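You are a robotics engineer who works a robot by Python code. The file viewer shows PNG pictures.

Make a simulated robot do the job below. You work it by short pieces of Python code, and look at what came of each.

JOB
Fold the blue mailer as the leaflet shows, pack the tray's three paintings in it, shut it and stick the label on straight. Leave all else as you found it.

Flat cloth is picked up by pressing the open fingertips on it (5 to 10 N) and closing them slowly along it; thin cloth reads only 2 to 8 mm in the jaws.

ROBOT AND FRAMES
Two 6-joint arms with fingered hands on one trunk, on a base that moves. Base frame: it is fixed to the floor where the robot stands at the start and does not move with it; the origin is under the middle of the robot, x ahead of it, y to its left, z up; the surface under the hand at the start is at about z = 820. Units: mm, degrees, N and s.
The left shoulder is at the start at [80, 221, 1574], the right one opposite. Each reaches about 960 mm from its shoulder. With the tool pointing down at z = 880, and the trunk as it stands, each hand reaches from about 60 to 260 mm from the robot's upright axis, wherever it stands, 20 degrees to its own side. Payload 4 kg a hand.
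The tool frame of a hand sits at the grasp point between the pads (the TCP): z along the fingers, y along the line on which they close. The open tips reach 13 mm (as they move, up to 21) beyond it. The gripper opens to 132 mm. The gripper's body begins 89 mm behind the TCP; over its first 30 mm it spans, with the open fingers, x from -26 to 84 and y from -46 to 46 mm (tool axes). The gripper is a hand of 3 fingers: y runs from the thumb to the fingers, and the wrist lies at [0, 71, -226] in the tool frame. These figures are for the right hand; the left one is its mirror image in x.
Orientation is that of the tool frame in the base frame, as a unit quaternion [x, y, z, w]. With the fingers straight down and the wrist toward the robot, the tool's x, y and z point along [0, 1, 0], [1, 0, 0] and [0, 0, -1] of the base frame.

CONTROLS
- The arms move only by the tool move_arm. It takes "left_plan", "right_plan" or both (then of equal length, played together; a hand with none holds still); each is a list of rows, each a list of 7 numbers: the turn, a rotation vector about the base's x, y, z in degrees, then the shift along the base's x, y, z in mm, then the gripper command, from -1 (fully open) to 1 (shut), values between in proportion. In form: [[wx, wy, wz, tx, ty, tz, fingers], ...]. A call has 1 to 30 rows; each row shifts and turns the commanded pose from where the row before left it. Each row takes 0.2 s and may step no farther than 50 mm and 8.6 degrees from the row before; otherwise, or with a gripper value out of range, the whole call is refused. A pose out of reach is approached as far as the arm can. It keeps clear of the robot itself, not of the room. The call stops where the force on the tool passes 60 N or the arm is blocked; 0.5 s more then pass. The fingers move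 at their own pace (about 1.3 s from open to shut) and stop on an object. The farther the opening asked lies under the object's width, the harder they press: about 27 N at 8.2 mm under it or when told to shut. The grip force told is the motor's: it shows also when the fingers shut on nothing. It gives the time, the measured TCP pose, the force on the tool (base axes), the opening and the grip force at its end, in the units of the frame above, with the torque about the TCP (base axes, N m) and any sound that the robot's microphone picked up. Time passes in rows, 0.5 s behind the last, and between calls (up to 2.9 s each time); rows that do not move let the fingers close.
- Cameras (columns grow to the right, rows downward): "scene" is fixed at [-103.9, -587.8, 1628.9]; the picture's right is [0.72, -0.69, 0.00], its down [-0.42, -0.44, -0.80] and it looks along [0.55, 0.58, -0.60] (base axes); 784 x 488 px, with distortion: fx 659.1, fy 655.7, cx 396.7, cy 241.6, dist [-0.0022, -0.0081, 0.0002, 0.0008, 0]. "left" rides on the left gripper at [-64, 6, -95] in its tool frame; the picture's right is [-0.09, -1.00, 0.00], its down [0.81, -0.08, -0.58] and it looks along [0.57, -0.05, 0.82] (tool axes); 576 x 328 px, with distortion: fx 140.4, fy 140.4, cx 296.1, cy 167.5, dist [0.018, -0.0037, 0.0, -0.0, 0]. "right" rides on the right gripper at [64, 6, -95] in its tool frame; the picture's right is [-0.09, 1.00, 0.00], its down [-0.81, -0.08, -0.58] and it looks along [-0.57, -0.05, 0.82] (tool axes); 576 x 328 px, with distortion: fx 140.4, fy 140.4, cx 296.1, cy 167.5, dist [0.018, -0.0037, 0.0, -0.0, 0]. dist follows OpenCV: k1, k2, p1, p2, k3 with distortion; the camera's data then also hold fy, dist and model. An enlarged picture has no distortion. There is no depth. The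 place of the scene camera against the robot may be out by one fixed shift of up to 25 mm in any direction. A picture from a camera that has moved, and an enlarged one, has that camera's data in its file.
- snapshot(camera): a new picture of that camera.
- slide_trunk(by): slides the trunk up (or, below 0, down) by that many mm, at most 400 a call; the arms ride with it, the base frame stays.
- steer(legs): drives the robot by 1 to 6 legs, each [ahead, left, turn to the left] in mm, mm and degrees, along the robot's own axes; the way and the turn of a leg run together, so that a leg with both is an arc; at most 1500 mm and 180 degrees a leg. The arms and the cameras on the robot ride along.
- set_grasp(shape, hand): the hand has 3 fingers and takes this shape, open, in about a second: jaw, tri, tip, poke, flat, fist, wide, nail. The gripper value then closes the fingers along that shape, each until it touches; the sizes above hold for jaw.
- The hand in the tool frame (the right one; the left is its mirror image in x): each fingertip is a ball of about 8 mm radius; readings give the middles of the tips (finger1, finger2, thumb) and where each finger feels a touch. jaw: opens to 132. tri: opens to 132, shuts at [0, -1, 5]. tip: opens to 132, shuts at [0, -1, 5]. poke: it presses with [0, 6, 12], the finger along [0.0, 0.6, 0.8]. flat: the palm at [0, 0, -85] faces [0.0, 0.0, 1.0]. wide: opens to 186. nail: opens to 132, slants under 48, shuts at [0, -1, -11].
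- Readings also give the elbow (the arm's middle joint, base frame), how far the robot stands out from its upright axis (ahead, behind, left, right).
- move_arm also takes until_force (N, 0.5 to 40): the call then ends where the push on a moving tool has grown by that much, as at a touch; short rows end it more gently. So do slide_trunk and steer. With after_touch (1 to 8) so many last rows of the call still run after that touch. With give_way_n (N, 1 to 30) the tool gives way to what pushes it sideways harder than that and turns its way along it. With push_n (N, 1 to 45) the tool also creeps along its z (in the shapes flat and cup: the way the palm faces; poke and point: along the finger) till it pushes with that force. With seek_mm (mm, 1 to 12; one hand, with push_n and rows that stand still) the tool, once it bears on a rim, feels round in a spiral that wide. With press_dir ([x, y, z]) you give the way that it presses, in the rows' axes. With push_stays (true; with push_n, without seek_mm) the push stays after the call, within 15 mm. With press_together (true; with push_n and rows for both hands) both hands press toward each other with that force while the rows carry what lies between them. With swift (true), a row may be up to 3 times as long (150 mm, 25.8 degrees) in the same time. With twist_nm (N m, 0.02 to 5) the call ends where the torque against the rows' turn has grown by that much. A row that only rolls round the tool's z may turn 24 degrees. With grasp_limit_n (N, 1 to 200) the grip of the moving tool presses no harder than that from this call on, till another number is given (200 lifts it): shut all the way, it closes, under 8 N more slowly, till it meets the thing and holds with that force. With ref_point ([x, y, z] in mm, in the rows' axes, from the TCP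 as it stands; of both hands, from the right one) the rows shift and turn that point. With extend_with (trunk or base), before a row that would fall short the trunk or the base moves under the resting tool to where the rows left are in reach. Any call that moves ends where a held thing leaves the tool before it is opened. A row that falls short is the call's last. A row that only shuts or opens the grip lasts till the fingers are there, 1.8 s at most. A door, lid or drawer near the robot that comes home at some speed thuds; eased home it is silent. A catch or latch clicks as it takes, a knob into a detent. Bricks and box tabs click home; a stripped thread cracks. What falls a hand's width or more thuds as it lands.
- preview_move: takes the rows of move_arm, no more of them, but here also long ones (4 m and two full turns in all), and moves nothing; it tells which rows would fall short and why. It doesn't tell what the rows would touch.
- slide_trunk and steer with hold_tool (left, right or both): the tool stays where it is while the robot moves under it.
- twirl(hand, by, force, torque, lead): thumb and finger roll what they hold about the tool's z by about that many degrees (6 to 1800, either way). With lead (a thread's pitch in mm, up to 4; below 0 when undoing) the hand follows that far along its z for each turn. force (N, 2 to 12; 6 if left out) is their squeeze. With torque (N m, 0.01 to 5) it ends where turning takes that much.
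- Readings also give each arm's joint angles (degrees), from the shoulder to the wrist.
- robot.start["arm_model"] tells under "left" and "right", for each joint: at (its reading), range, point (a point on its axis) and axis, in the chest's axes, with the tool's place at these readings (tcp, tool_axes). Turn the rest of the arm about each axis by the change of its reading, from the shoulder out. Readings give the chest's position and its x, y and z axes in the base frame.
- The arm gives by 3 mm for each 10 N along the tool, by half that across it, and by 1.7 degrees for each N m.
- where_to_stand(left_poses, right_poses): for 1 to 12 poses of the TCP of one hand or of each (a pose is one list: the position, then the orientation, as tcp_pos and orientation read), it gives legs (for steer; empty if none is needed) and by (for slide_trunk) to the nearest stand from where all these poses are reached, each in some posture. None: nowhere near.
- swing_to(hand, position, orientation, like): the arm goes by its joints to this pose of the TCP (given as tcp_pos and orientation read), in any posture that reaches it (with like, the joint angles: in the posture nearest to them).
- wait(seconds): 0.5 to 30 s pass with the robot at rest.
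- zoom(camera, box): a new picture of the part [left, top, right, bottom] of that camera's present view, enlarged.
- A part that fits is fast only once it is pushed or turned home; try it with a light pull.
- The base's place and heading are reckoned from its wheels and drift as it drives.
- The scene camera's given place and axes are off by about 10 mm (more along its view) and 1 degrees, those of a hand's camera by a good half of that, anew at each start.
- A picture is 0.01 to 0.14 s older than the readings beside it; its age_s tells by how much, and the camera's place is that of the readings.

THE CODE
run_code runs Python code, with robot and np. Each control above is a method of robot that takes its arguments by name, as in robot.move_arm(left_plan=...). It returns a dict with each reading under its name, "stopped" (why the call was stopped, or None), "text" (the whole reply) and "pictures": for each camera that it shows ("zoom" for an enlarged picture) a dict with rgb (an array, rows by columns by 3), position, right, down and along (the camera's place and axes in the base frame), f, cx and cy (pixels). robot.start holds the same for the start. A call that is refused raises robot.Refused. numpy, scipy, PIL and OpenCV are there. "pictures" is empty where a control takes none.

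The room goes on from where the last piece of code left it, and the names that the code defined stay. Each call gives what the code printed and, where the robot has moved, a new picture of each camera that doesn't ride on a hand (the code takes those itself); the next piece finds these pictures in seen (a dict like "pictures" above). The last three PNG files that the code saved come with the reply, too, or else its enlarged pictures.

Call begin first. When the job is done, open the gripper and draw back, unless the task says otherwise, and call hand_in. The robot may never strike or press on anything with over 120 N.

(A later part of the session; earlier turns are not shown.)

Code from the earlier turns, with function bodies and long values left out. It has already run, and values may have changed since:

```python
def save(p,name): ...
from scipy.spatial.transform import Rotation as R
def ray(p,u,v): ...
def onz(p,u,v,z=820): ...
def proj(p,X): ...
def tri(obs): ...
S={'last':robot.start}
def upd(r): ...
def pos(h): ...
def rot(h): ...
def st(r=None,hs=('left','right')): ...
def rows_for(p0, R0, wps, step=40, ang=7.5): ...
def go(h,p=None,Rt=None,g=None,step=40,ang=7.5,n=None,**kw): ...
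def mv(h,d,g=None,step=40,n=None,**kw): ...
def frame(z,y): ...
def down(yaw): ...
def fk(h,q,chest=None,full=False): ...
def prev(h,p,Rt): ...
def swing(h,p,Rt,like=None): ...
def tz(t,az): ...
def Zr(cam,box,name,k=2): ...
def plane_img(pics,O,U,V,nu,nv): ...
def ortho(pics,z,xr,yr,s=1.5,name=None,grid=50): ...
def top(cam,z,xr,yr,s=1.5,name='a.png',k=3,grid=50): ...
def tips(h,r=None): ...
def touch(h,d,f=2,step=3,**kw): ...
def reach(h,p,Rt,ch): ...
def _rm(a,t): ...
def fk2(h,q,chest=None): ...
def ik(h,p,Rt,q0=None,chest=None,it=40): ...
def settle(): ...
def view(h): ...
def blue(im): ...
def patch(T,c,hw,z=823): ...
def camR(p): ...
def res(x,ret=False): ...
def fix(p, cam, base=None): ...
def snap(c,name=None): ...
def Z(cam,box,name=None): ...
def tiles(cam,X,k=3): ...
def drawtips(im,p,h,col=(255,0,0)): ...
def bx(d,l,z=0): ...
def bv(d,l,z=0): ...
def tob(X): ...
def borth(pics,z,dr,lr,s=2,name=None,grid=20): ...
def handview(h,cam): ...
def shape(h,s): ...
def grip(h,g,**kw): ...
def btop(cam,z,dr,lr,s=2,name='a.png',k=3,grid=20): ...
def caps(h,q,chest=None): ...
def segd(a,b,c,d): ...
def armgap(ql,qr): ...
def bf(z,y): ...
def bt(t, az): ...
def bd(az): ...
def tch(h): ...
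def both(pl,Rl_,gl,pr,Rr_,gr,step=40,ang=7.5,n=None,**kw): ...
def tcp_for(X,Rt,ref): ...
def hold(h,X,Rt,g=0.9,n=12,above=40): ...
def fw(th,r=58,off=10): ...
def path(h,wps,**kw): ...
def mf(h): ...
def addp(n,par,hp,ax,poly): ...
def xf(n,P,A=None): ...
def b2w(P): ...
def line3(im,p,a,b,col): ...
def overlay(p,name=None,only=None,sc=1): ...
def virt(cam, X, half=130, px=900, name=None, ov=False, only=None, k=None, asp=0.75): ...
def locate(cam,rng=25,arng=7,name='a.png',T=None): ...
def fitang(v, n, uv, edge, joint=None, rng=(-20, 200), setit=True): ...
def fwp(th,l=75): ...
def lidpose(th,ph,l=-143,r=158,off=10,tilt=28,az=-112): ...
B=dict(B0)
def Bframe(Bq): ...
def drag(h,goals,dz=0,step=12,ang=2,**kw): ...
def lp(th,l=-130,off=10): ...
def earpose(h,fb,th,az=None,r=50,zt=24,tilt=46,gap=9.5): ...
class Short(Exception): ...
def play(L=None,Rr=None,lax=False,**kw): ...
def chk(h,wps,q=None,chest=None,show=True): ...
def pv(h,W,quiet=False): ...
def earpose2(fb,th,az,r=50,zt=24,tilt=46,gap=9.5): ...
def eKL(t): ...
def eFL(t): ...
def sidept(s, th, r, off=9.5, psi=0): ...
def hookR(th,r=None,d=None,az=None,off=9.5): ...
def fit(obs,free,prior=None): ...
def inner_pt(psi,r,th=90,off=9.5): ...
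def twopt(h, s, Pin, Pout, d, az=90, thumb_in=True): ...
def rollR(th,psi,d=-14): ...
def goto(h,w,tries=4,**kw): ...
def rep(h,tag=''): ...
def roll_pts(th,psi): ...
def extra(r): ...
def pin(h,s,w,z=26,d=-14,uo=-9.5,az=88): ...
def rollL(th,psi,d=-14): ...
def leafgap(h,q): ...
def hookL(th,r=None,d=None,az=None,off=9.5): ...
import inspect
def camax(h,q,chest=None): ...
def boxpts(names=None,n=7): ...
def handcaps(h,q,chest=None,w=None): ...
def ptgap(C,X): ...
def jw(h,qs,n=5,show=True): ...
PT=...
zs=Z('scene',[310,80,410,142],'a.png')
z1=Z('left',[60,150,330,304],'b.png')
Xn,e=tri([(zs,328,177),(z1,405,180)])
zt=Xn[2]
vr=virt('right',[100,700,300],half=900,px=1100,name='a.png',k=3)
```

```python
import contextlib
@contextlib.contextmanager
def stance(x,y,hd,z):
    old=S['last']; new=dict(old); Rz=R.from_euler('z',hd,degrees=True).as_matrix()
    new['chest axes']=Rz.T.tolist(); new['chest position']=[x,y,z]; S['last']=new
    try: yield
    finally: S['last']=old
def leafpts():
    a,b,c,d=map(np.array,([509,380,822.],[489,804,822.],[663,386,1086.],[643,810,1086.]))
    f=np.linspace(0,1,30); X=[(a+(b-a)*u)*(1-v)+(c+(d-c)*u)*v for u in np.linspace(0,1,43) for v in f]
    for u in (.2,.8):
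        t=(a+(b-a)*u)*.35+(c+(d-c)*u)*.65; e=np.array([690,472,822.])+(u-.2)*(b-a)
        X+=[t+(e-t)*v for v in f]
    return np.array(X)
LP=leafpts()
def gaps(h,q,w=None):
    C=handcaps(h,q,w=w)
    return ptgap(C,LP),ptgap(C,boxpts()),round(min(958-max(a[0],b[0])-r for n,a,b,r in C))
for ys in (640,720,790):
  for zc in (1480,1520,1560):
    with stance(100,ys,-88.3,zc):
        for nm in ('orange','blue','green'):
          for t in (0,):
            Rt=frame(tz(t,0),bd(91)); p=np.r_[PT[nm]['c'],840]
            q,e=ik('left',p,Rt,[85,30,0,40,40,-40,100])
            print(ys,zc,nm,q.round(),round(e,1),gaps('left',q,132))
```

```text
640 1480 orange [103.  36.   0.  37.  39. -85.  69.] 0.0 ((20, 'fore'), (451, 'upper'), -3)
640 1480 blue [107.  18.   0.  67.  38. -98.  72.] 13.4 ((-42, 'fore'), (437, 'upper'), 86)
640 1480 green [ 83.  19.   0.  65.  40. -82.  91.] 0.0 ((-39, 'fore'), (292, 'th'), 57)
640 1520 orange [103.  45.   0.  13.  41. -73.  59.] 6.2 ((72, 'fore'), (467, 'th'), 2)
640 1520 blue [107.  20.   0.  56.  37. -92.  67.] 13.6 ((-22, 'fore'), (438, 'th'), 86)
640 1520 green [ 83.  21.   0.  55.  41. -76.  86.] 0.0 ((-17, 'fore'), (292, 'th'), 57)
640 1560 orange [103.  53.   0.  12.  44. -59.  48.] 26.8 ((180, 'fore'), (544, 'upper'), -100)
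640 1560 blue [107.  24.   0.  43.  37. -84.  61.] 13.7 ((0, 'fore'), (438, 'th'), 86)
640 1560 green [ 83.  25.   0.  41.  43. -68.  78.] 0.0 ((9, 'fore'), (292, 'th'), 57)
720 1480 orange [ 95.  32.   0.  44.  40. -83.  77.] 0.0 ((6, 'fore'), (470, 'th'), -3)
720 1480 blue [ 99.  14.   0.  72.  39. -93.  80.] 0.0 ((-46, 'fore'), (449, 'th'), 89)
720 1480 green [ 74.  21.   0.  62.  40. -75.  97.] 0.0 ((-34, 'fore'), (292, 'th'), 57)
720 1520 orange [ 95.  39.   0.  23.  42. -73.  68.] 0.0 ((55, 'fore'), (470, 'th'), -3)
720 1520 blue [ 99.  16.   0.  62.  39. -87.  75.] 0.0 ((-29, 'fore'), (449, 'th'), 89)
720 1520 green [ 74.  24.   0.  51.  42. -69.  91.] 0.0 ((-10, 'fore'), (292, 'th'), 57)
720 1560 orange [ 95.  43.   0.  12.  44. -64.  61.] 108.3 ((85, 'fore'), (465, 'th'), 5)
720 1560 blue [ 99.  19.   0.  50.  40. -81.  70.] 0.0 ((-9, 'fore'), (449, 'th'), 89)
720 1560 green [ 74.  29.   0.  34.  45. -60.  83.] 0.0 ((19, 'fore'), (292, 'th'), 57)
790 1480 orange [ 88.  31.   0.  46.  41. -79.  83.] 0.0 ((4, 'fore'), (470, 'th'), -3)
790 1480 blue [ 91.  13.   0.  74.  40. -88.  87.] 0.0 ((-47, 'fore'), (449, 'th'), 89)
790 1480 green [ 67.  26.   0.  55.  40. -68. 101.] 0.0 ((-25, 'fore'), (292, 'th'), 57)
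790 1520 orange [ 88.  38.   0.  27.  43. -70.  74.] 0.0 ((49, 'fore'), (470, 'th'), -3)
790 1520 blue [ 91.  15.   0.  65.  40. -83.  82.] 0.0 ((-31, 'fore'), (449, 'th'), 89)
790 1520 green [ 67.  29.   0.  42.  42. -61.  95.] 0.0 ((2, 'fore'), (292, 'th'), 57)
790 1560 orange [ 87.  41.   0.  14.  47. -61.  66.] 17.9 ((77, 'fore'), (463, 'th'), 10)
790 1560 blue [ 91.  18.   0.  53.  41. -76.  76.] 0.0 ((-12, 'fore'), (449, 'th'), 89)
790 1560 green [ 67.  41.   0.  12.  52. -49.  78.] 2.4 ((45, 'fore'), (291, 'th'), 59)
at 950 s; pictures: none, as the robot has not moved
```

```python
for nm,ts in (('orange',(0,5,8)),('blue',(-5,-9))):
  for t in ts:
    for yaw in (91,-89):
      best=[]
      for xs in (40,60,80,100):
       for ys in ((760,820) if yaw>0 else (660,700)):
        for zc in (1500,1520,1540,1560,1580):
          with stance(xs,ys,-88.3,zc):
            Rt=frame(tz(t,0),bd(yaw)); p=np.r_[PT[nm]['c'],840]
            q,e=ik('left',p,Rt,[88,30,0,40,40*np.sign(yaw),-70,80*np.sign(yaw)])
            if e<.5 and q[3]>17:
                g=gaps('left',q,132); best.append((g[0][0],g[2],xs,ys,zc,q.round().tolist()))
      best.sort(reverse=True); print(nm,t,yaw,best[:2])
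for yaw,t in ((178,0),(0,0),(0,-8),(160,0)):
      best=[]
      for xs in (40,70,100):
       for ys in (350,420,500,560,620):
        for zc in (1420,1460,1500,1540,1580):
          with stance(xs,ys,-88.3,zc):
            Rt=frame(tz(t,0),bd(yaw)); p=np.r_[PT['green']['c'],840]
            q,e=ik('left',p,Rt,[88,30,0,40,0,-70,yaw*.9])
            if e<.5 and q[3]>17:
                g=gaps('left',q,132); best.append((g[0][0],g[2],xs,ys,zc,q.round().tolist()))
      best.sort(reverse=True); print('green',t,yaw,best[:2])
```

```text
orange 0 91 [(54, -3, 80, 820, 1500, [85.0, 43.0, 0.0, 20.0, 44.0, -67.0, 75.0]), (52, -3, 100, 820, 1520, [84.0, 38.0, 0.0, 26.0, 44.0, -67.0, 76.0])]
orange 0 -89 [(60, 18, 100, 700, 1520, [82.0, 41.0, 0.0, 20.0, -42.0, -73.0, -66.0]), (52, 19, 100, 660, 1520, [86.0, 39.0, 0.0, 24.0, -43.0, -72.0, -70.0])]
orange 5 91 [(46, 6, 60, 820, 1500, [85.0, 44.0, 0.0, 18.0, 46.0, -62.0, 71.0]), (45, 6, 100, 820, 1540, [84.0, 35.0, 0.0, 27.0, 46.0, -63.0, 71.0])]
orange 5 -89 [(51, 37, 80, 700, 1520, [82.0, 42.0, 0.0, 18.0, -44.0, -68.0, -61.0]), (50, 37, 100, 700, 1540, [82.0, 38.0, 0.0, 23.0, -44.0, -69.0, -61.0])]
orange 8 91 [(56, 11, 100, 760, 1560, [91.0, 37.0, 0.0, 18.0, 48.0, -60.0, 59.0]), (28, 11, 100, 820, 1540, [84.0, 31.0, 0.0, 35.0, 45.0, -63.0, 72.0])]
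orange 8 -89 [(30, 49, 100, 700, 1540, [82.0, 32.0, 0.0, 32.0, -44.0, -70.0, -62.0]), (26, 51, 100, 660, 1540, [86.0, 31.0, 0.0, 34.0, -44.0, -68.0, -66.0])]
blue -5 91 [(35, 80, 80, 760, 1580, [94.0, 35.0, 0.0, 20.0, 42.0, -70.0, 66.0]), (32, 80, 80, 820, 1580, [87.0, 33.0, 0.0, 23.0, 44.0, -67.0, 72.0])]
blue -5 -89 [(33, 90, 80, 660, 1580, [89.0, 35.0, 0.0, 19.0, -45.0, -67.0, -69.0]), (29, 90, 60, 660, 1560, [89.0, 38.0, 0.0, 18.0, -44.0, -68.0, -70.0])]
blue -9 91 [(41, 74, 100, 760, 1580, [94.0, 33.0, 0.0, 23.0, 41.0, -73.0, 70.0]), (38, 74, 100, 820, 1580, [87.0, 32.0, 0.0, 25.0, 43.0, -70.0, 76.0])]
blue -9 -89 [(41, 73, 100, 700, 1580, [85.0, 34.0, 0.0, 21.0, -42.0, -73.0, -69.0]), (39, 74, 100, 660, 1580, [89.0, 33.0, 0.0, 22.0, -43.0, -71.0, -73.0])]
green 0 178 [(-17, 41, 40, 420, 1580, [101.0, 30.0, 0.0, 29.0, 26.0, -22.0, 144.0]), (-22, 41, 40, 500, 1580, [92.0, 26.0, 0.0, 36.0, 9.0, -22.0, 167.0])]
green 0 0 [(43, 15, 100, 620, 1500, [79.0, 42.0, 0.0, 23.0, 6.0, -104.0, 9.0]), (43, 15, 100, 420, 1500, [99.0, 43.0, 0.0, 20.0, -7.0, -103.0, -10.0])]
green -8 0 [(47, -13, 100, 500, 1460, [91.0, 47.0, 0.0, 18.0, -2.0, -113.0, -2.0])]
green 0 160 [(-7, 47, 40, 420, 1580, [103.0, 35.0, 0.0, 19.0, 49.0, -29.0, 106.0]), (-15, 47, 40, 620, 1580, [80.0, 29.0, 0.0, 31.0, 21.0, -22.0, 151.0])]
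at 950 s; pictures: none, as the robot has not moved
```

```python
upd(robot.slide_trunk(by=125)); settle()
print(S['last']['chest position'],S['last']['trunk travel left (down, up)'])
W=jw('left',[[12,15,0,112,20,-92,60],[15,5,0,115,0,-95,0]],n=3)
print(pv('left',W))
```

```text
[3.1, -0.1, 1575.8] [-829.0, 11.0]
[ 742.  322. 1290.] [ 0.7  0.4 -0.6] (196, 'tips') (234, 'th')
[ 706.  334. 1260.] [ 0.7  0.4 -0.6] (151, 'tips') (203, 'th')
[ 666.  343. 1236.] [ 0.7  0.4 -0.6] (114, 'tips') (186, 'th')
[ 656.  359. 1225.] [ 0.8  0.4 -0.5] (79, 'tips') (192, 'th')
[ 641.  365. 1209.] [ 0.8  0.3 -0.4] (54, 'tips') (194, 'th')
[ 620.  365. 1185.] [ 0.9  0.2 -0.4] (50, 'tips') (212, 'th')
every row is in reach
True
at 952 s; pictures: scene
```

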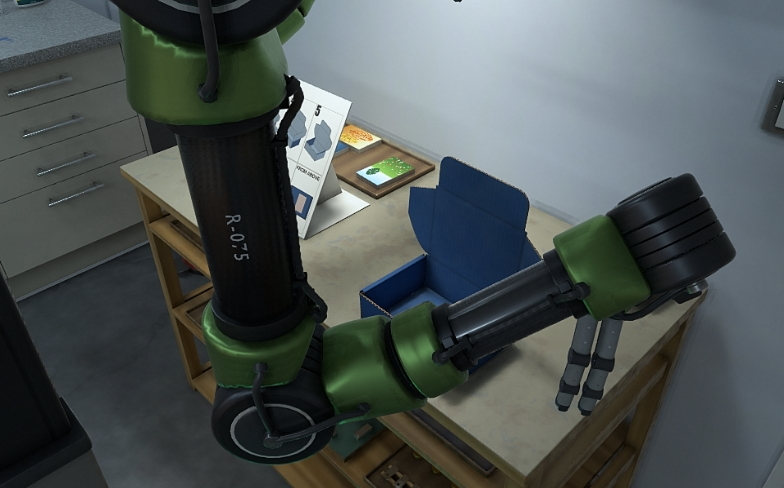

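```python
W=jw('left',[[8,22,0,118,0,-100,0],[12,18,0,122,-35,-108,-95]],n=4)
if pv('left',W):
    for i in (0,4): path('left',W[i:i+4],step=45,ang=8)
st(); print(S['last']['stands out'])
```

```text
[ 767.  320. 1341.] [ 0.8  0.4 -0.5] (240, 'tips') (265, 'th')
[ 754.  323. 1357.] [ 0.9  0.3 -0.3] (228, 'tips') (261, 'th')
[ 733.  318. 1369.] [ 0.9  0.3 -0.2] (218, 'tips') (264, 'th')
[ 707.  308. 1372.] [ 1.   0.1 -0.2] (209, 'tips') (274, 'th')
[ 692.  316. 1355.] [ 1.   0.  -0.3] (187, 'tips') (291, 'cam')
[ 667.  328. 1328.] [ 0.9 -0.  -0.4] (168, 'tips') (292, 'cam')
[ 629.  346. 1298.] [ 0.8 -0.1 -0.6] (159, 'tips') (280, 'f')
[ 579.  371. 1271.] [ 0.6 -0.  -0.8] (166, 'tips') (264, 'f')
every row is in reach
left [ 577.6  370.2 1271.5] y [0.24, -0.96, 0.15] z [0.55, 0.0, -0.83] F [-0.2, 0.2, -1.0] w 131.4 g 0.2 J [11.9, 17.7, 0.0, 123.3, -35.4, -108.9, -95.4]
right [ 377.8 -326.4 1125.4] y [-0.78, -0.62, -0.1] z [-0.01, 0.18, -0.98] F [0.8, -0.4, 0.4] w 131.8 g 0.1 J [38.1, -6.5, 0.0, 127.4, 49.5, -107.6, 127.5]
t 960.7 stopped None []
[619.0, 290.0, 456.0, 476.0]
at 961 s; pictures: scene
```

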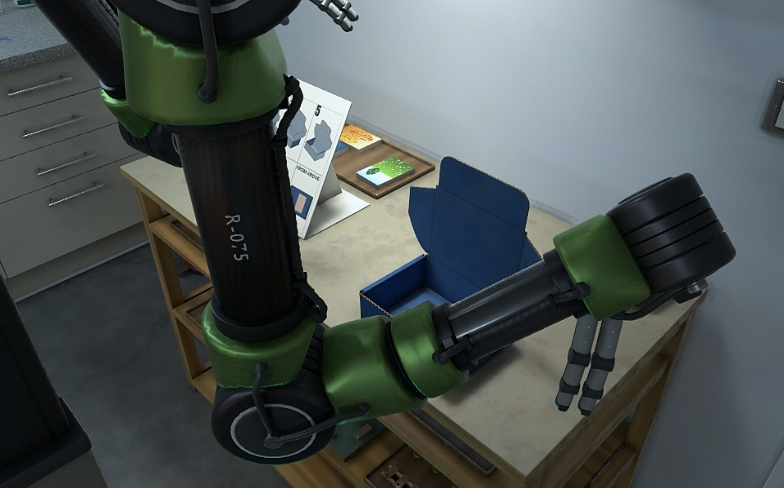

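```python
r=upd(robot.steer(legs=[[-50,690,0],[0,0,-88]])); print(r['stopped']); settle()
print(S['last']['robot x, y, heading'],S['last']['chest position'],S['last']['stands out']); st()
v=virt('scene',[150,650,500],half=800,px=1100,name='a.png',k=2)
```

```text
None
[-48.8, 689.3, -89.4] [-48.4, 686.3, 1575.1] [619.0, 290.0, 456.0, 476.0]
left [ 326.   114.9 1271.8] y [-0.96, -0.24, 0.15] z [0.01, -0.55, -0.83] F [0.6, 0.5, 0.0] w 131.4 g 0.1 J [11.9, 17.7, 0.0, 123.3, -35.4, -108.9, -95.4]
right [-372.9  308.8 1125.3] y [-0.63, 0.77, -0.1] z [0.18, 0.01, -0.98] F [-0.1, 0.3, 0.1] w 131.8 g 0.1 J [38.1, -6.5, 0.0, 127.4, 49.5, -107.6, 127.5]
t 968.8 stopped None []
at 969 s; pictures: scene, a.png
```

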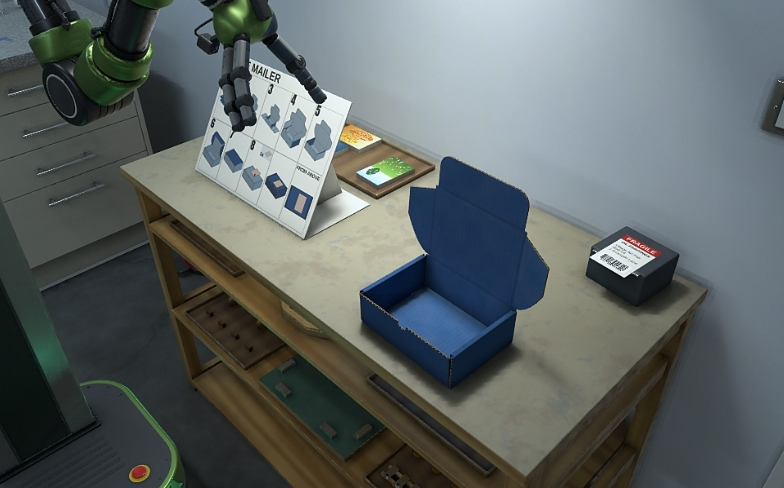

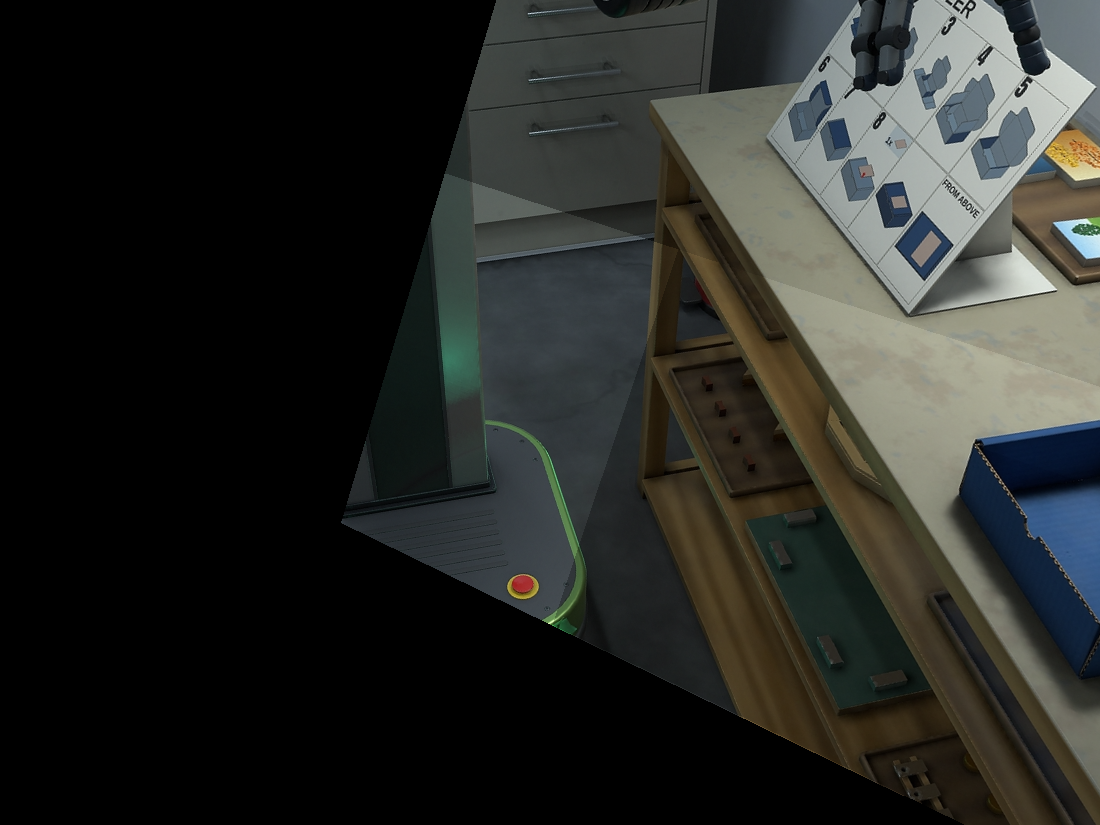

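```python
for uv in [(582,575),(547,455)]: print('base edge',onz(v,*uv,200).round(),onz(v,*uv,180).round())
print('leg foot',onz(v,641,497,0).round(),'table corner',onz(v,650,102,820).round(), 'shelf',onz(v,642,482,100).round(),onz(v,740,712,100).round())
vb=virt('scene',bx(10,0,140),half=240,px=1200,name='a.png',asp=.9)
vl=virt('scene',[540,560,890],half=170,px=1200,name='b.png',k=6)
```

```text
base edge [189. 586. 200.] [193. 603. 180.]
base edge [191. 866. 200.] [195. 886. 180.]
leg foot [387. 915.   0.] table corner [364. 944. 820.] shelf [369. 860. 100.] [384. 353. 100.]
at 969 s; pictures: a.png, b.png
```

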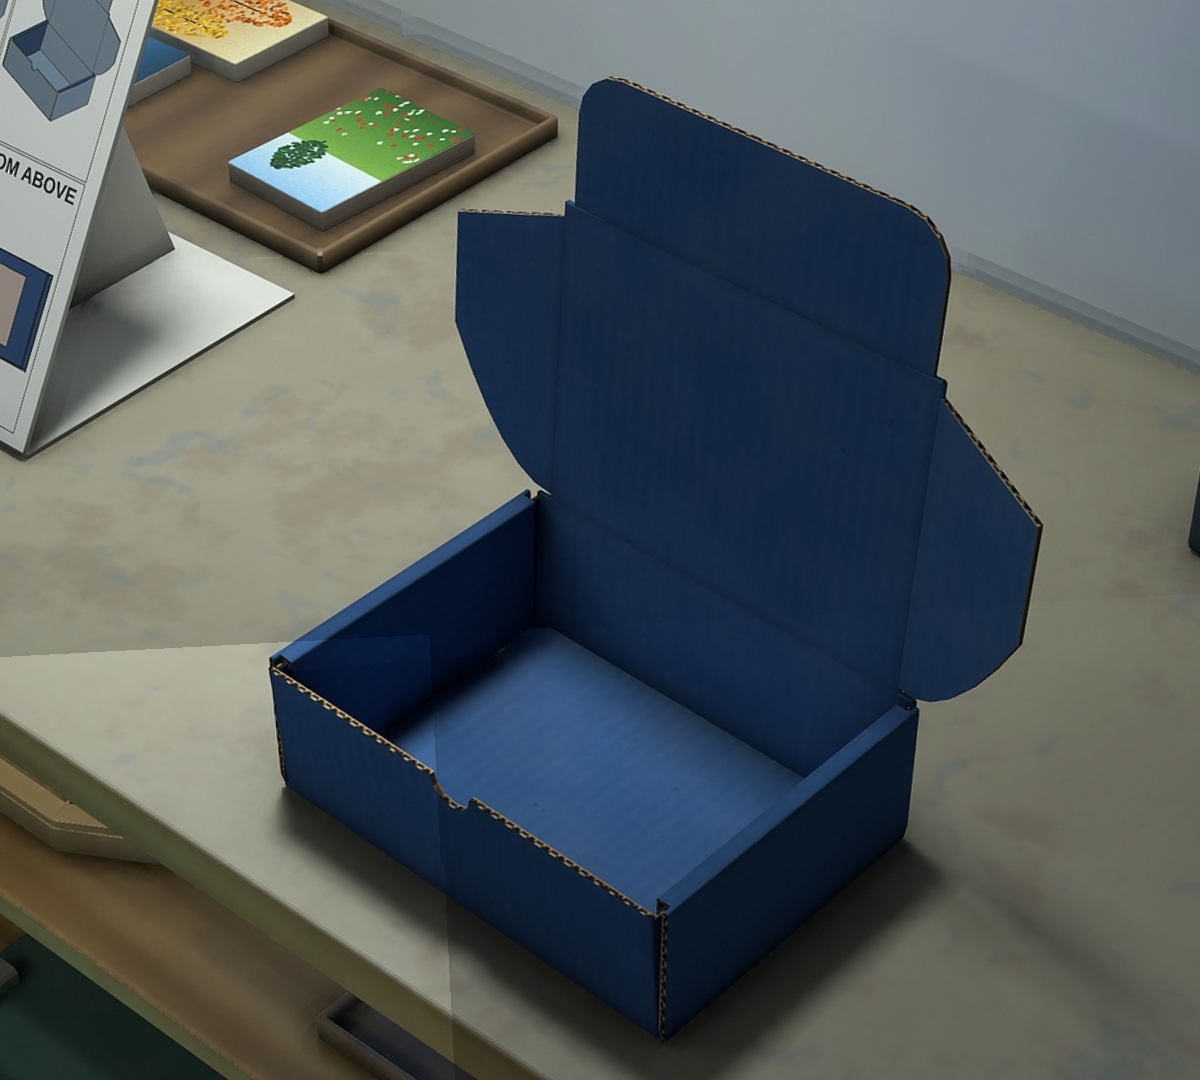

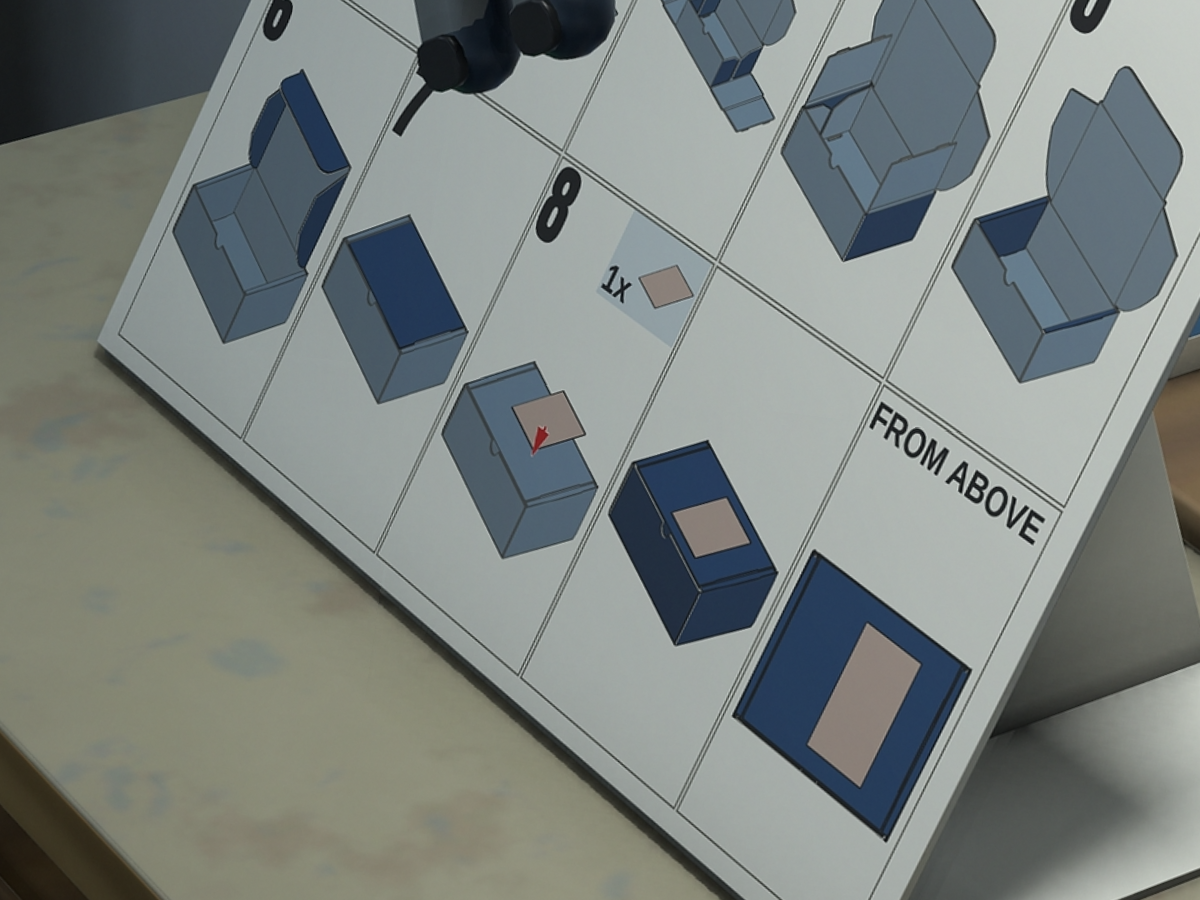

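```python
obs=[(vb,'SR',(-79,-109,0),(664,1040)),(vb,'SR',(79,-109,0),(905,838)),(vb,'SR',(-79,-180.5,0),(669,912)),(vb,'SR',(79,-180.5,0),(918,708)),
(vb,'SL',(-79,180.5,0),(270,660)),(vb,'SL',(-79,109,0),(284,785)),(vb,'SL',(79,180.5,0),(528,490)),
(vb,'Lid',(299.5,97.5),(568,201)),(vb,'Lid',(299.5,-97.5),(944,381)),(vb,'DL',(270,159.5),(459,211)),(vb,'DL',(214,159.5),(456,321)),(vb,'DR',(270,-159.5),(1040,525)),(vb,'DR',(214,-159.5),(1022,645)),
(vb,'T',(364.5,75),(610,78)),(vb,'F',(-148,10),(433,770)),(vb,'F',(-148,-10),(471,800)),(vb,'K',(148,106),(540,492)),(vb,'K',(148,-106),(914,699))]
fit(obs,['x','y','a','F','K','Lid','T','DL','DR'])
Btrue={'c':B['c'].copy(),'a':B['a']}
r=upd(robot.steer(legs=[[0,140,0]])); print(r['stopped']); settle()
print(S['last']['robot x, y, heading'])
W=jw('left',[[45,22,0,118,-35,-108,-95],[85,24,0,112,-35,-108,-95]],n=4)
print(pv('left',W))
```

```text
{'x': 515.2, 'y': -4.0, 'a': -0.1, 'F': 86.2, 'K': 86.5, 'Lid': -0.4, 'T': 2.4, 'DL': 0.4, 'DR': 14.2} res [1.9 2.5 1.8 1.7 1.3 1.8 0.6 1.  0.7 0.4 0.2 0.4 0.6 0.6 1.3 1.4 0.3 1.6]
None
[94.2, 685.8, -89.2]
[ 539.  141. 1276.] [ 0.1 -0.6 -0.8] (258, 'tips') (168, 'th')
[ 608.  172. 1278.] [ 0.2 -0.5 -0.8] (223, 'tips') (186, 'f')
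[ 673.  213. 1280.] [ 0.2 -0.5 -0.8] (202, 'tips') (189, 'f')
[ 732.  263. 1282.] [ 0.3 -0.5 -0.8] (200, 'tips') (223, 'f')
[ 789.  340. 1277.] [ 0.4 -0.4 -0.8] (186, 'upper') (287, 'f')
[ 833.  425. 1272.] [ 0.4 -0.3 -0.8] (173, 'upper') (366, 'f')
[ 861.  518. 1268.] [ 0.5 -0.2 -0.9] (165, 'upper') (426, 'upper')
[ 872.  614. 1263.] [ 0.5 -0.1 -0.9] (160, 'upper') (451, 'upper')
every row is in reach
True
at 972 s; pictures: scene
```

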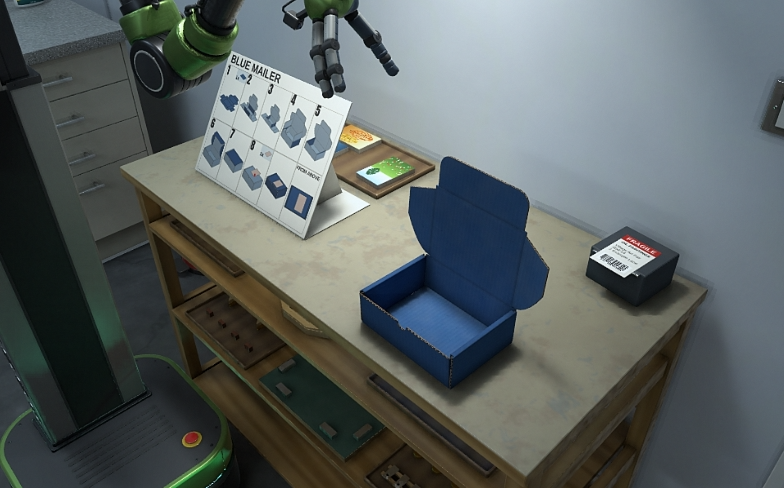

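```python
def cchk(h,W,w=None,n=3,show=True):
    q=np.array(S['last'][h+'_joint angles'],float); p0,R0=pos(h),rot(h); worst=[]
    for wp in W:
        for f in np.linspace(0,1,n+1)[1:]:
            p=p0+(wp[0]-p0)*f; Rt=R.from_rotvec((wp[1]*R0.inv()).as_rotvec()*f)*R0
            q,e=ik(h,p,Rt,q); g=gaps(h,q,w)
            if show: print(p.round(),q.round(),round(e,1),g)
            worst.append((e,g))
        p0,R0=wp[0],wp[1]
    return worst
Ry=down(-89)
W=[(np.array([660,250,1240.]),frame(tz(25,-60),bd(-135)),-1,None),(np.array([780,480,1200.]),frame(tz(18,-20),bd(-100)),-1,None),(np.array([815,640,1060.]),Ry,-1,None)]
_=cchk('left',W); print(pv('left',W))
```

```text
[ 532.  161. 1261.] [  20.   16.    0.  123.  -37. -111.  -96.] 0.0 ((251, 'th'), (168, 'th'), 335)
[ 596.  205. 1251.] [  28.   16.    0.  122.  -38. -112.  -97.] 0.0 ((198, 'th'), (176, 'f'), 280)
[ 660.  250. 1240.] [  36.   17.    0.  119.  -40. -112.  -98.] 0.0 ((165, 'th'), (171, 'f'), 227)
[ 700.  327. 1227.] [  45.   15.    0.  120.  -42. -114.  -97.] 0.0 ((142, 'th'), (217, 'f'), 203)
[ 740.  403. 1213.] [  55.   15.    0.  118.  -44. -115.  -97.] 0.7 ((129, 'f'), (276, 'f'), 177)
[ 780.  480. 1200.] [  65.   16.    0.  114.  -45. -115.  -95.] 1.2 ((135, 'f'), (337, 'f'), 152)
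[ 792.  533. 1153.] [  72.   16.    0.  107.  -43. -112.  -95.] 0.0 ((119, 'f'), (363, 'f'), 143)
[ 803.  587. 1107.] [  78.   17.    0.   97.  -42. -109.  -96.] 0.0 ((114, 'cam'), (395, 'f'), 120)
[ 815.  640. 1060.] [  84.   20.    0.   84.  -41. -105.  -95.] 0.0 ((101, 'cam'), (437, 'f'), 84)
every row is in reach
True
at 972 s; pictures: scene
```

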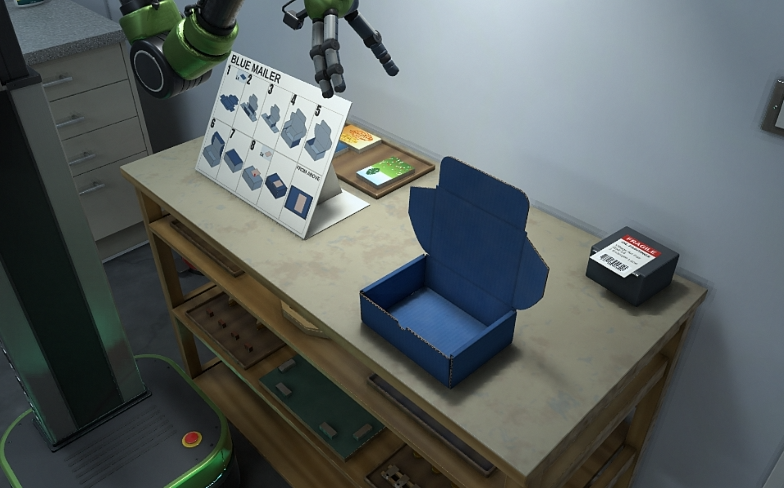

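```python
W[1]=(np.array([790,480,1200.]),frame(tz(22,-20),bd(-100)),-1,None)
path('left',W,step=45,ang=8); st(hs=('left',))
T1=top('left',840,(700,980),(370,780),s=2.6,name='a.png',k=4,grid=50);
v=virt('scene',[760,600,1050],half=300,px=1000,name='b.png')
```

```text
left [ 814.3  642.9 1057.9] y [0.02, -1.0, 0.0] z [-0.0, -0.0, -1.0] F [-0.5, 0.8, -0.1] w 131.4 g 0.0 J [85.0, 19.7, 0.0, 84.9, -41.2, -104.6, -95.6]
t 976.3 stopped None []
at 976 s; pictures: scene, a.png, b.png
```

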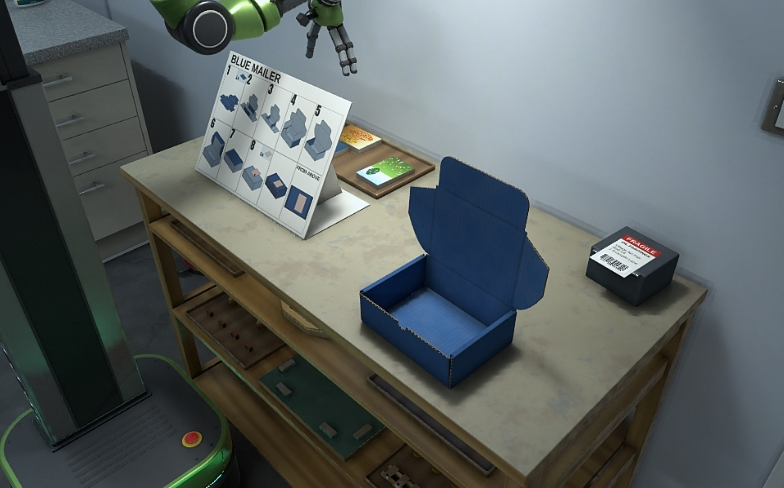

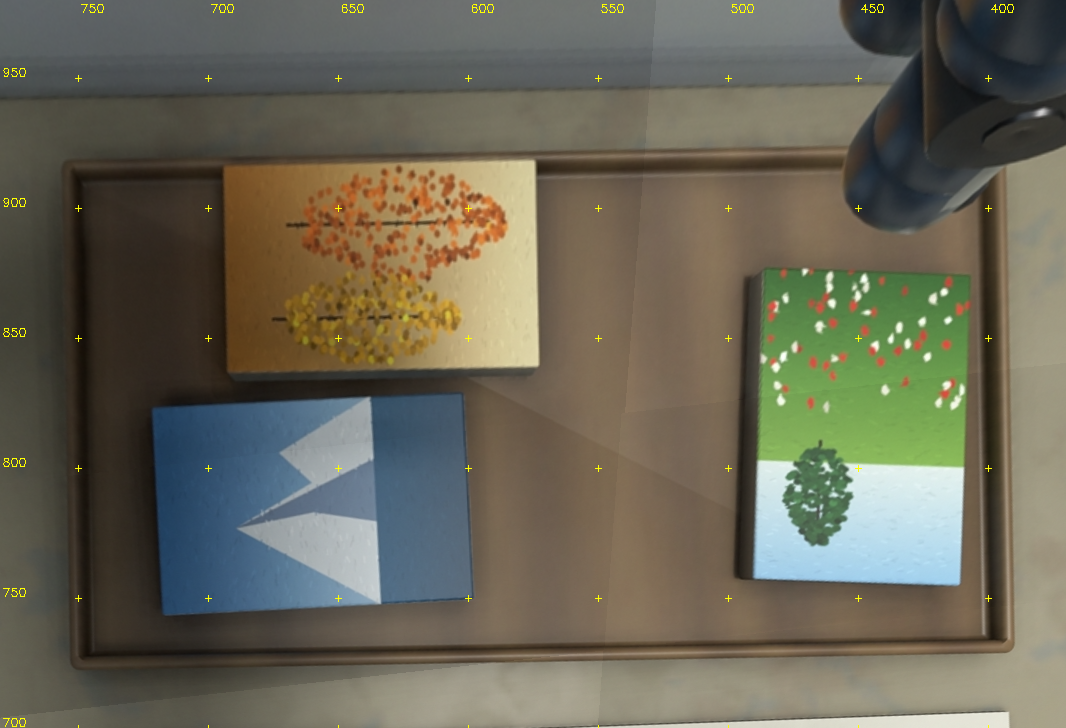

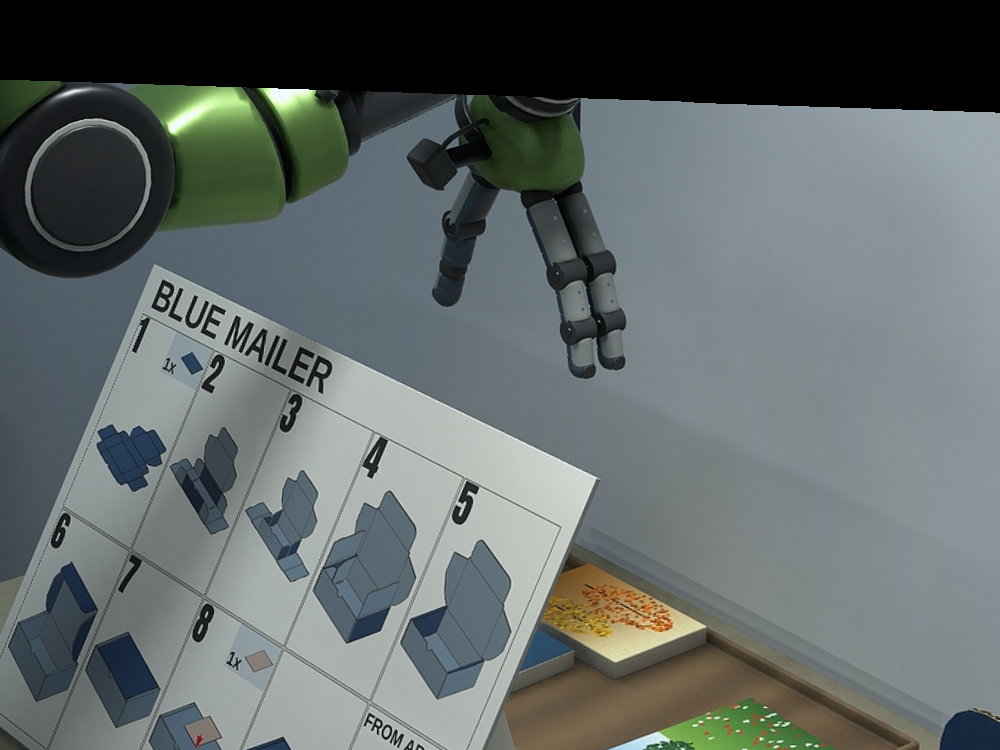

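```python
PT={'green':dict(c=np.array([815.8,448.5]),a=-1.7),'orange':dict(c=np.array([877.7,633.2]),a=91.1),'blue':dict(c=np.array([786.2,659.5]),a=92.8)}
LP=leafpts()+[3,-6,0]
cp=np.array(S['last']['chest position']); hd=S['last']['robot x, y, heading'][2]
Ro=frame(tz(1,0),bd(91.1-180))
for zc in (1495,1505,1515,1525):
    with stance(cp[0],cp[1],hd,zc):
        for z in (838,870,900):
            q,e=ik('left',np.r_[PT['orange']['c'],z],Ro,[85,35,0,30,-42,-70,-70]); print(zc,z,q.round(),round(e,1),gaps('left',q,132))
```

```text
1495 838 [ 84.  37.   0.  32. -41. -78. -71.] 0.0 ((28, 'fore'), (404, 'fore'), 20)
1495 870 [ 84.  33.   0.  45. -40. -84. -77.] 0.0 ((25, 'fore'), (404, 'fore'), 23)
1495 900 [ 84.  31.   0.  54. -40. -89. -81.] 0.0 ((31, 'fore'), (406, 'fore'), 25)
1505 838 [ 84.  40.   0.  25. -42. -74. -68.] 0.0 ((42, 'fore'), (408, 'fore'), 19)
1505 870 [ 84.  34.   0.  42. -40. -83. -75.] 0.0 ((34, 'fore'), (406, 'fore'), 22)
1505 900 [ 84.  32.   0.  51. -40. -88. -80.] 0.0 ((38, 'fore'), (408, 'fore'), 24)
1515 838 [ 84.  45.   0.  12. -44. -69. -63.] 1.1 ((67, 'fore'), (414, 'wrist'), 18)
1515 870 [ 84.  35.   0.  38. -41. -80. -74.] 0.0 ((43, 'fore'), (409, 'fore'), 21)
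1515 900 [ 84.  32.   0.  48. -40. -86. -78.] 0.0 ((46, 'fore'), (411, 'fore'), 24)
1525 838 [ 84.  45.   0.  12. -44. -67. -62.] 24.9 ((69, 'fore'), (413, 'wrist'), 23)
1525 870 [ 84.  37.   0.  33. -41. -78. -72.] 0.0 ((54, 'fore'), (413, 'fore'), 21)
1525 900 [ 84.  33.   0.  45. -40. -84. -77.] 0.0 ((53, 'fore'), (414, 'fore'), 23)
at 976 s; pictures: none, as the robot has not moved
```

```python
go('left',np.r_[PT['orange']['c'],1010],Ro)
upd(robot.slide_trunk(by=-50)); settle()
q=S['last']['left_joint angles']; print(q,pos('left'),S['last']['chest position'],gaps('left',q,132))
t,A,P,Ax=fk2('left',q); print(P[3:].round(),Ax[3:].round(2),t)
from PIL import Image, ImageDraw
def capov(v,h,name,off=(0,0,0)):
    im=Image.fromarray(v['rgb'].astype('uint8')); d=ImageDraw.Draw(im)
    for n,a,b,r in caps(h,S['last'][h+'_joint angles']):
        for f in np.linspace(0,1,6):
            X=a+(b-a)*f+off; u=proj(v,np.array([X]))[0]; rr=r*v['f']/((X-v['position'])@v['along'])
            d.ellipse([u[0]-rr,u[1]-rr,u[0]+rr,u[1]+rr],outline=(255,0,0))
    im.save(name)
v=virt('scene',[680,600,1080],half=300,px=1100); capov(v,'left','a.png',(-3,8,0))
```

```text
[84.2, 30.0, 0.0, 60.8, -39.9, -93.9, -85.3] [877.7 630.7 960.4] [92.9, 687.5, 1526.2] ((70, 'fore'), (420, 'fore'), 28)
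[[ 532.  594. 1221.]
 [ 642.  584. 1184.]
 [ 874.  563. 1187.]
 [ 874.  608. 1134.]] [[-0.1 -1.   0. ]
 [-1.   0.1 -0. ]
 [-0.1 -0.8 -0.6]
 [-0.  -0.6  0.8]] [875.6 633.2 961.6]
at 980 s; pictures: scene, a.png
```

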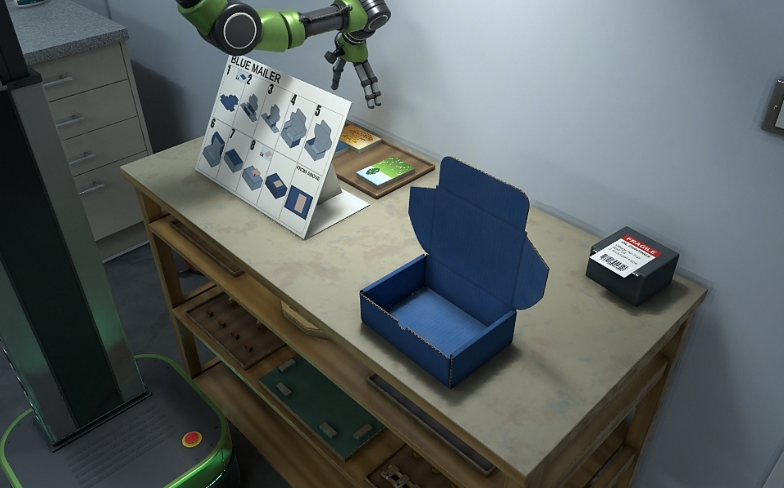

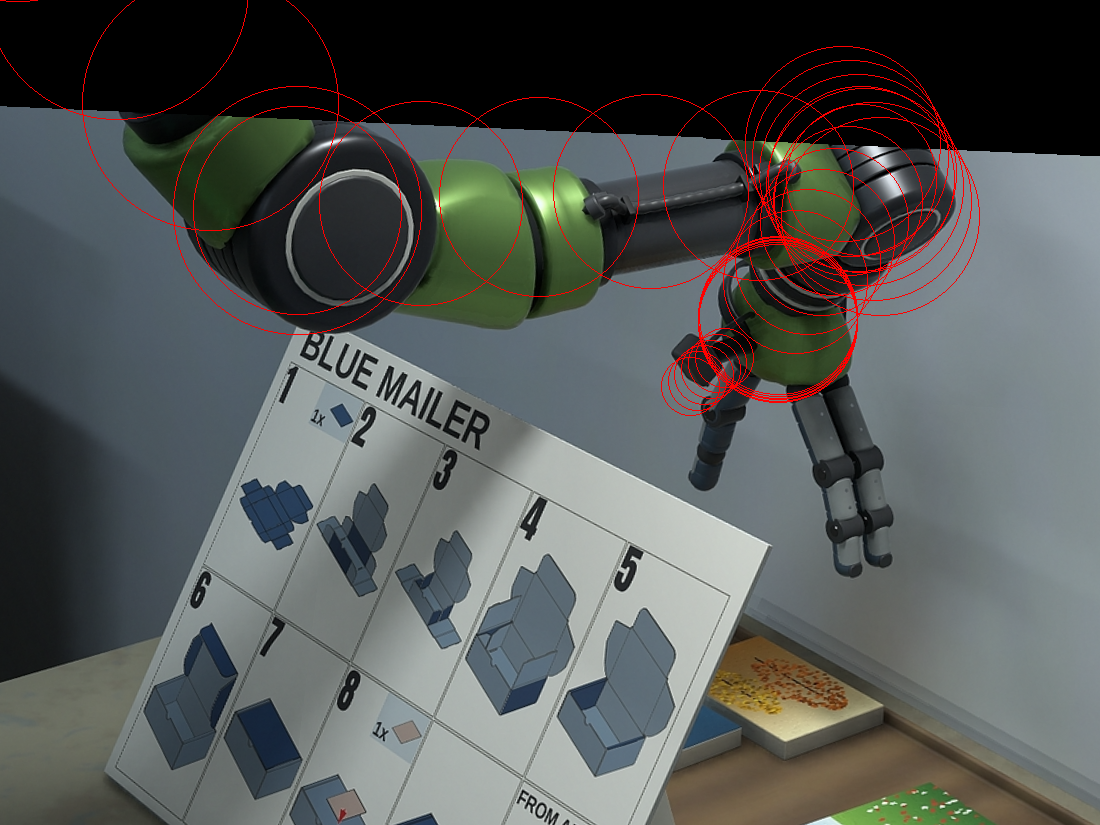

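```python
def caps(h,q,chest=None):
    t,A,P,Ax=fk2(h,q,chest); sx=1 if h=='right' else -1
    T=lambda v:t+A@np.array(v,float); u=(P[5]-P[4])/np.linalg.norm(P[5]-P[4])
    return [('upper',P[1],P[3],62),('elbow',P[3]-Ax[3]*25,P[3]+Ax[3]*25,58),('cuff',P[4]-u*70,P[4]-u*15,46),('cuff2',P[4],P[4]+u*25,40),('fore',P[4]+u*25,P[5]-u*80,32),('cuff3',P[5]-u*75,P[5],40),('wrist',P[5]-Ax[5]*25,P[5]+Ax[5]*25,50),('w2',P[5],T([0,15,-150]),42),('palm',T([0,0,-125]),T([0,0,-120]),47),('cam',T([sx*45,6,-115]),T([sx*72,6,-105]),20)]
capov(v,'left','a.png',(-3,8,0))
cp=np.array(S['last']['chest position'])
for zc in (1505,1512,1526):
    with stance(cp[0],cp[1],hd,zc):
        for z in (838,860,880,920):
            q,e=ik('left',np.r_[PT['orange']['c'],z],Ro,[85,35,0,30,-42,-70,-70]); print(zc,z,q.round(),round(e,1),gaps('left',q,132))
```

```text
1505 838 [ 84.  40.   0.  25. -42. -74. -68.] 0.0 ((33, 'cuff2'), (412, 'cuff'), 24)
1505 860 [ 84.  35.   0.  38. -41. -80. -73.] 0.0 ((24, 'cuff2'), (406, 'elbow'), 26)
1505 880 [ 84.  33.   0.  45. -40. -84. -77.] 0.0 ((24, 'cuff2'), (404, 'elbow'), 28)
1505 920 [ 84.  31.   0.  56. -40. -91. -82.] 0.0 ((32, 'cuff2'), (402, 'elbow'), 30)
1512 838 [ 84.  46.   0.  12. -43. -69. -63.] 0.1 ((58, 'cuff2'), (420, 'wrist'), 22)
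1512 860 [ 84.  36.   0.  34. -41. -79. -72.] 0.0 ((32, 'cuff2'), (410, 'elbow'), 26)
1512 880 [ 84.  34.   0.  43. -40. -83. -76.] 0.0 ((30, 'cuff2'), (407, 'elbow'), 27)
1512 920 [ 84.  31.   0.  54. -40. -90. -81.] 0.0 ((37, 'cuff2'), (405, 'elbow'), 30)
1526 838 [ 84.  46.   0.  12. -44. -66. -61.] 7.1 ((75, 'cuff2'), (424, 'wrist'), 18)
1526 860 [ 84.  40.   0.  26. -42. -75. -68.] 0.0 ((52, 'cuff2'), (419, 'cuff'), 24)
1526 880 [ 84.  36.   0.  37. -41. -80. -73.] 0.0 ((44, 'cuff2'), (415, 'cuff'), 26)
1526 920 [ 84.  32.   0.  51. -40. -88. -80.] 0.0 ((48, 'cuff2'), (412, 'elbow'), 29)
at 980 s; pictures: a.png
```

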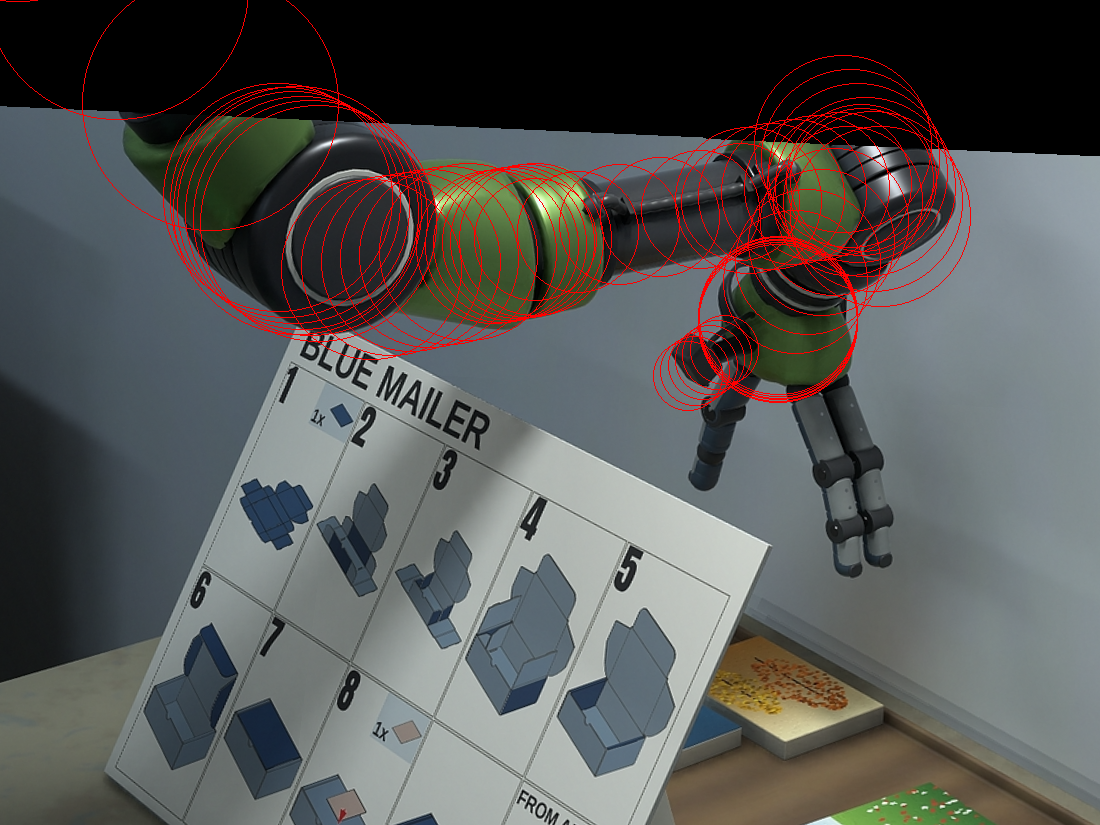

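```python
go('left',np.r_[PT['orange']['c'],900],Ro,step=20)
go('left',np.r_[PT['orange']['c'],859],Ro,step=8)
q=S['last']['left_joint angles']; print(q,pos('left'),S['last']['chest position'],gaps('left',q,132)); print(tips('left'))
top('left',840,(810,950),(530,740),s=4.5,name='a.png',k=3,grid=20);
v=virt('scene',[780,600,990],half=260,px=1100,name='b.png')
```

```text
[84.5, 40.0, 0.0, 25.2, -41.6, -74.1, -68.7] [879.8 632.6 858. ] [93.2, 687.5, 1526.2] ((52, 'cuff2'), (421, 'cuff'), 24)
[[868.6 558.5 853.1]
 [892.8 558.5 853.2]
 [879.5 707.3 853.6]]
at 985 s; pictures: scene, a.png, b.png
```

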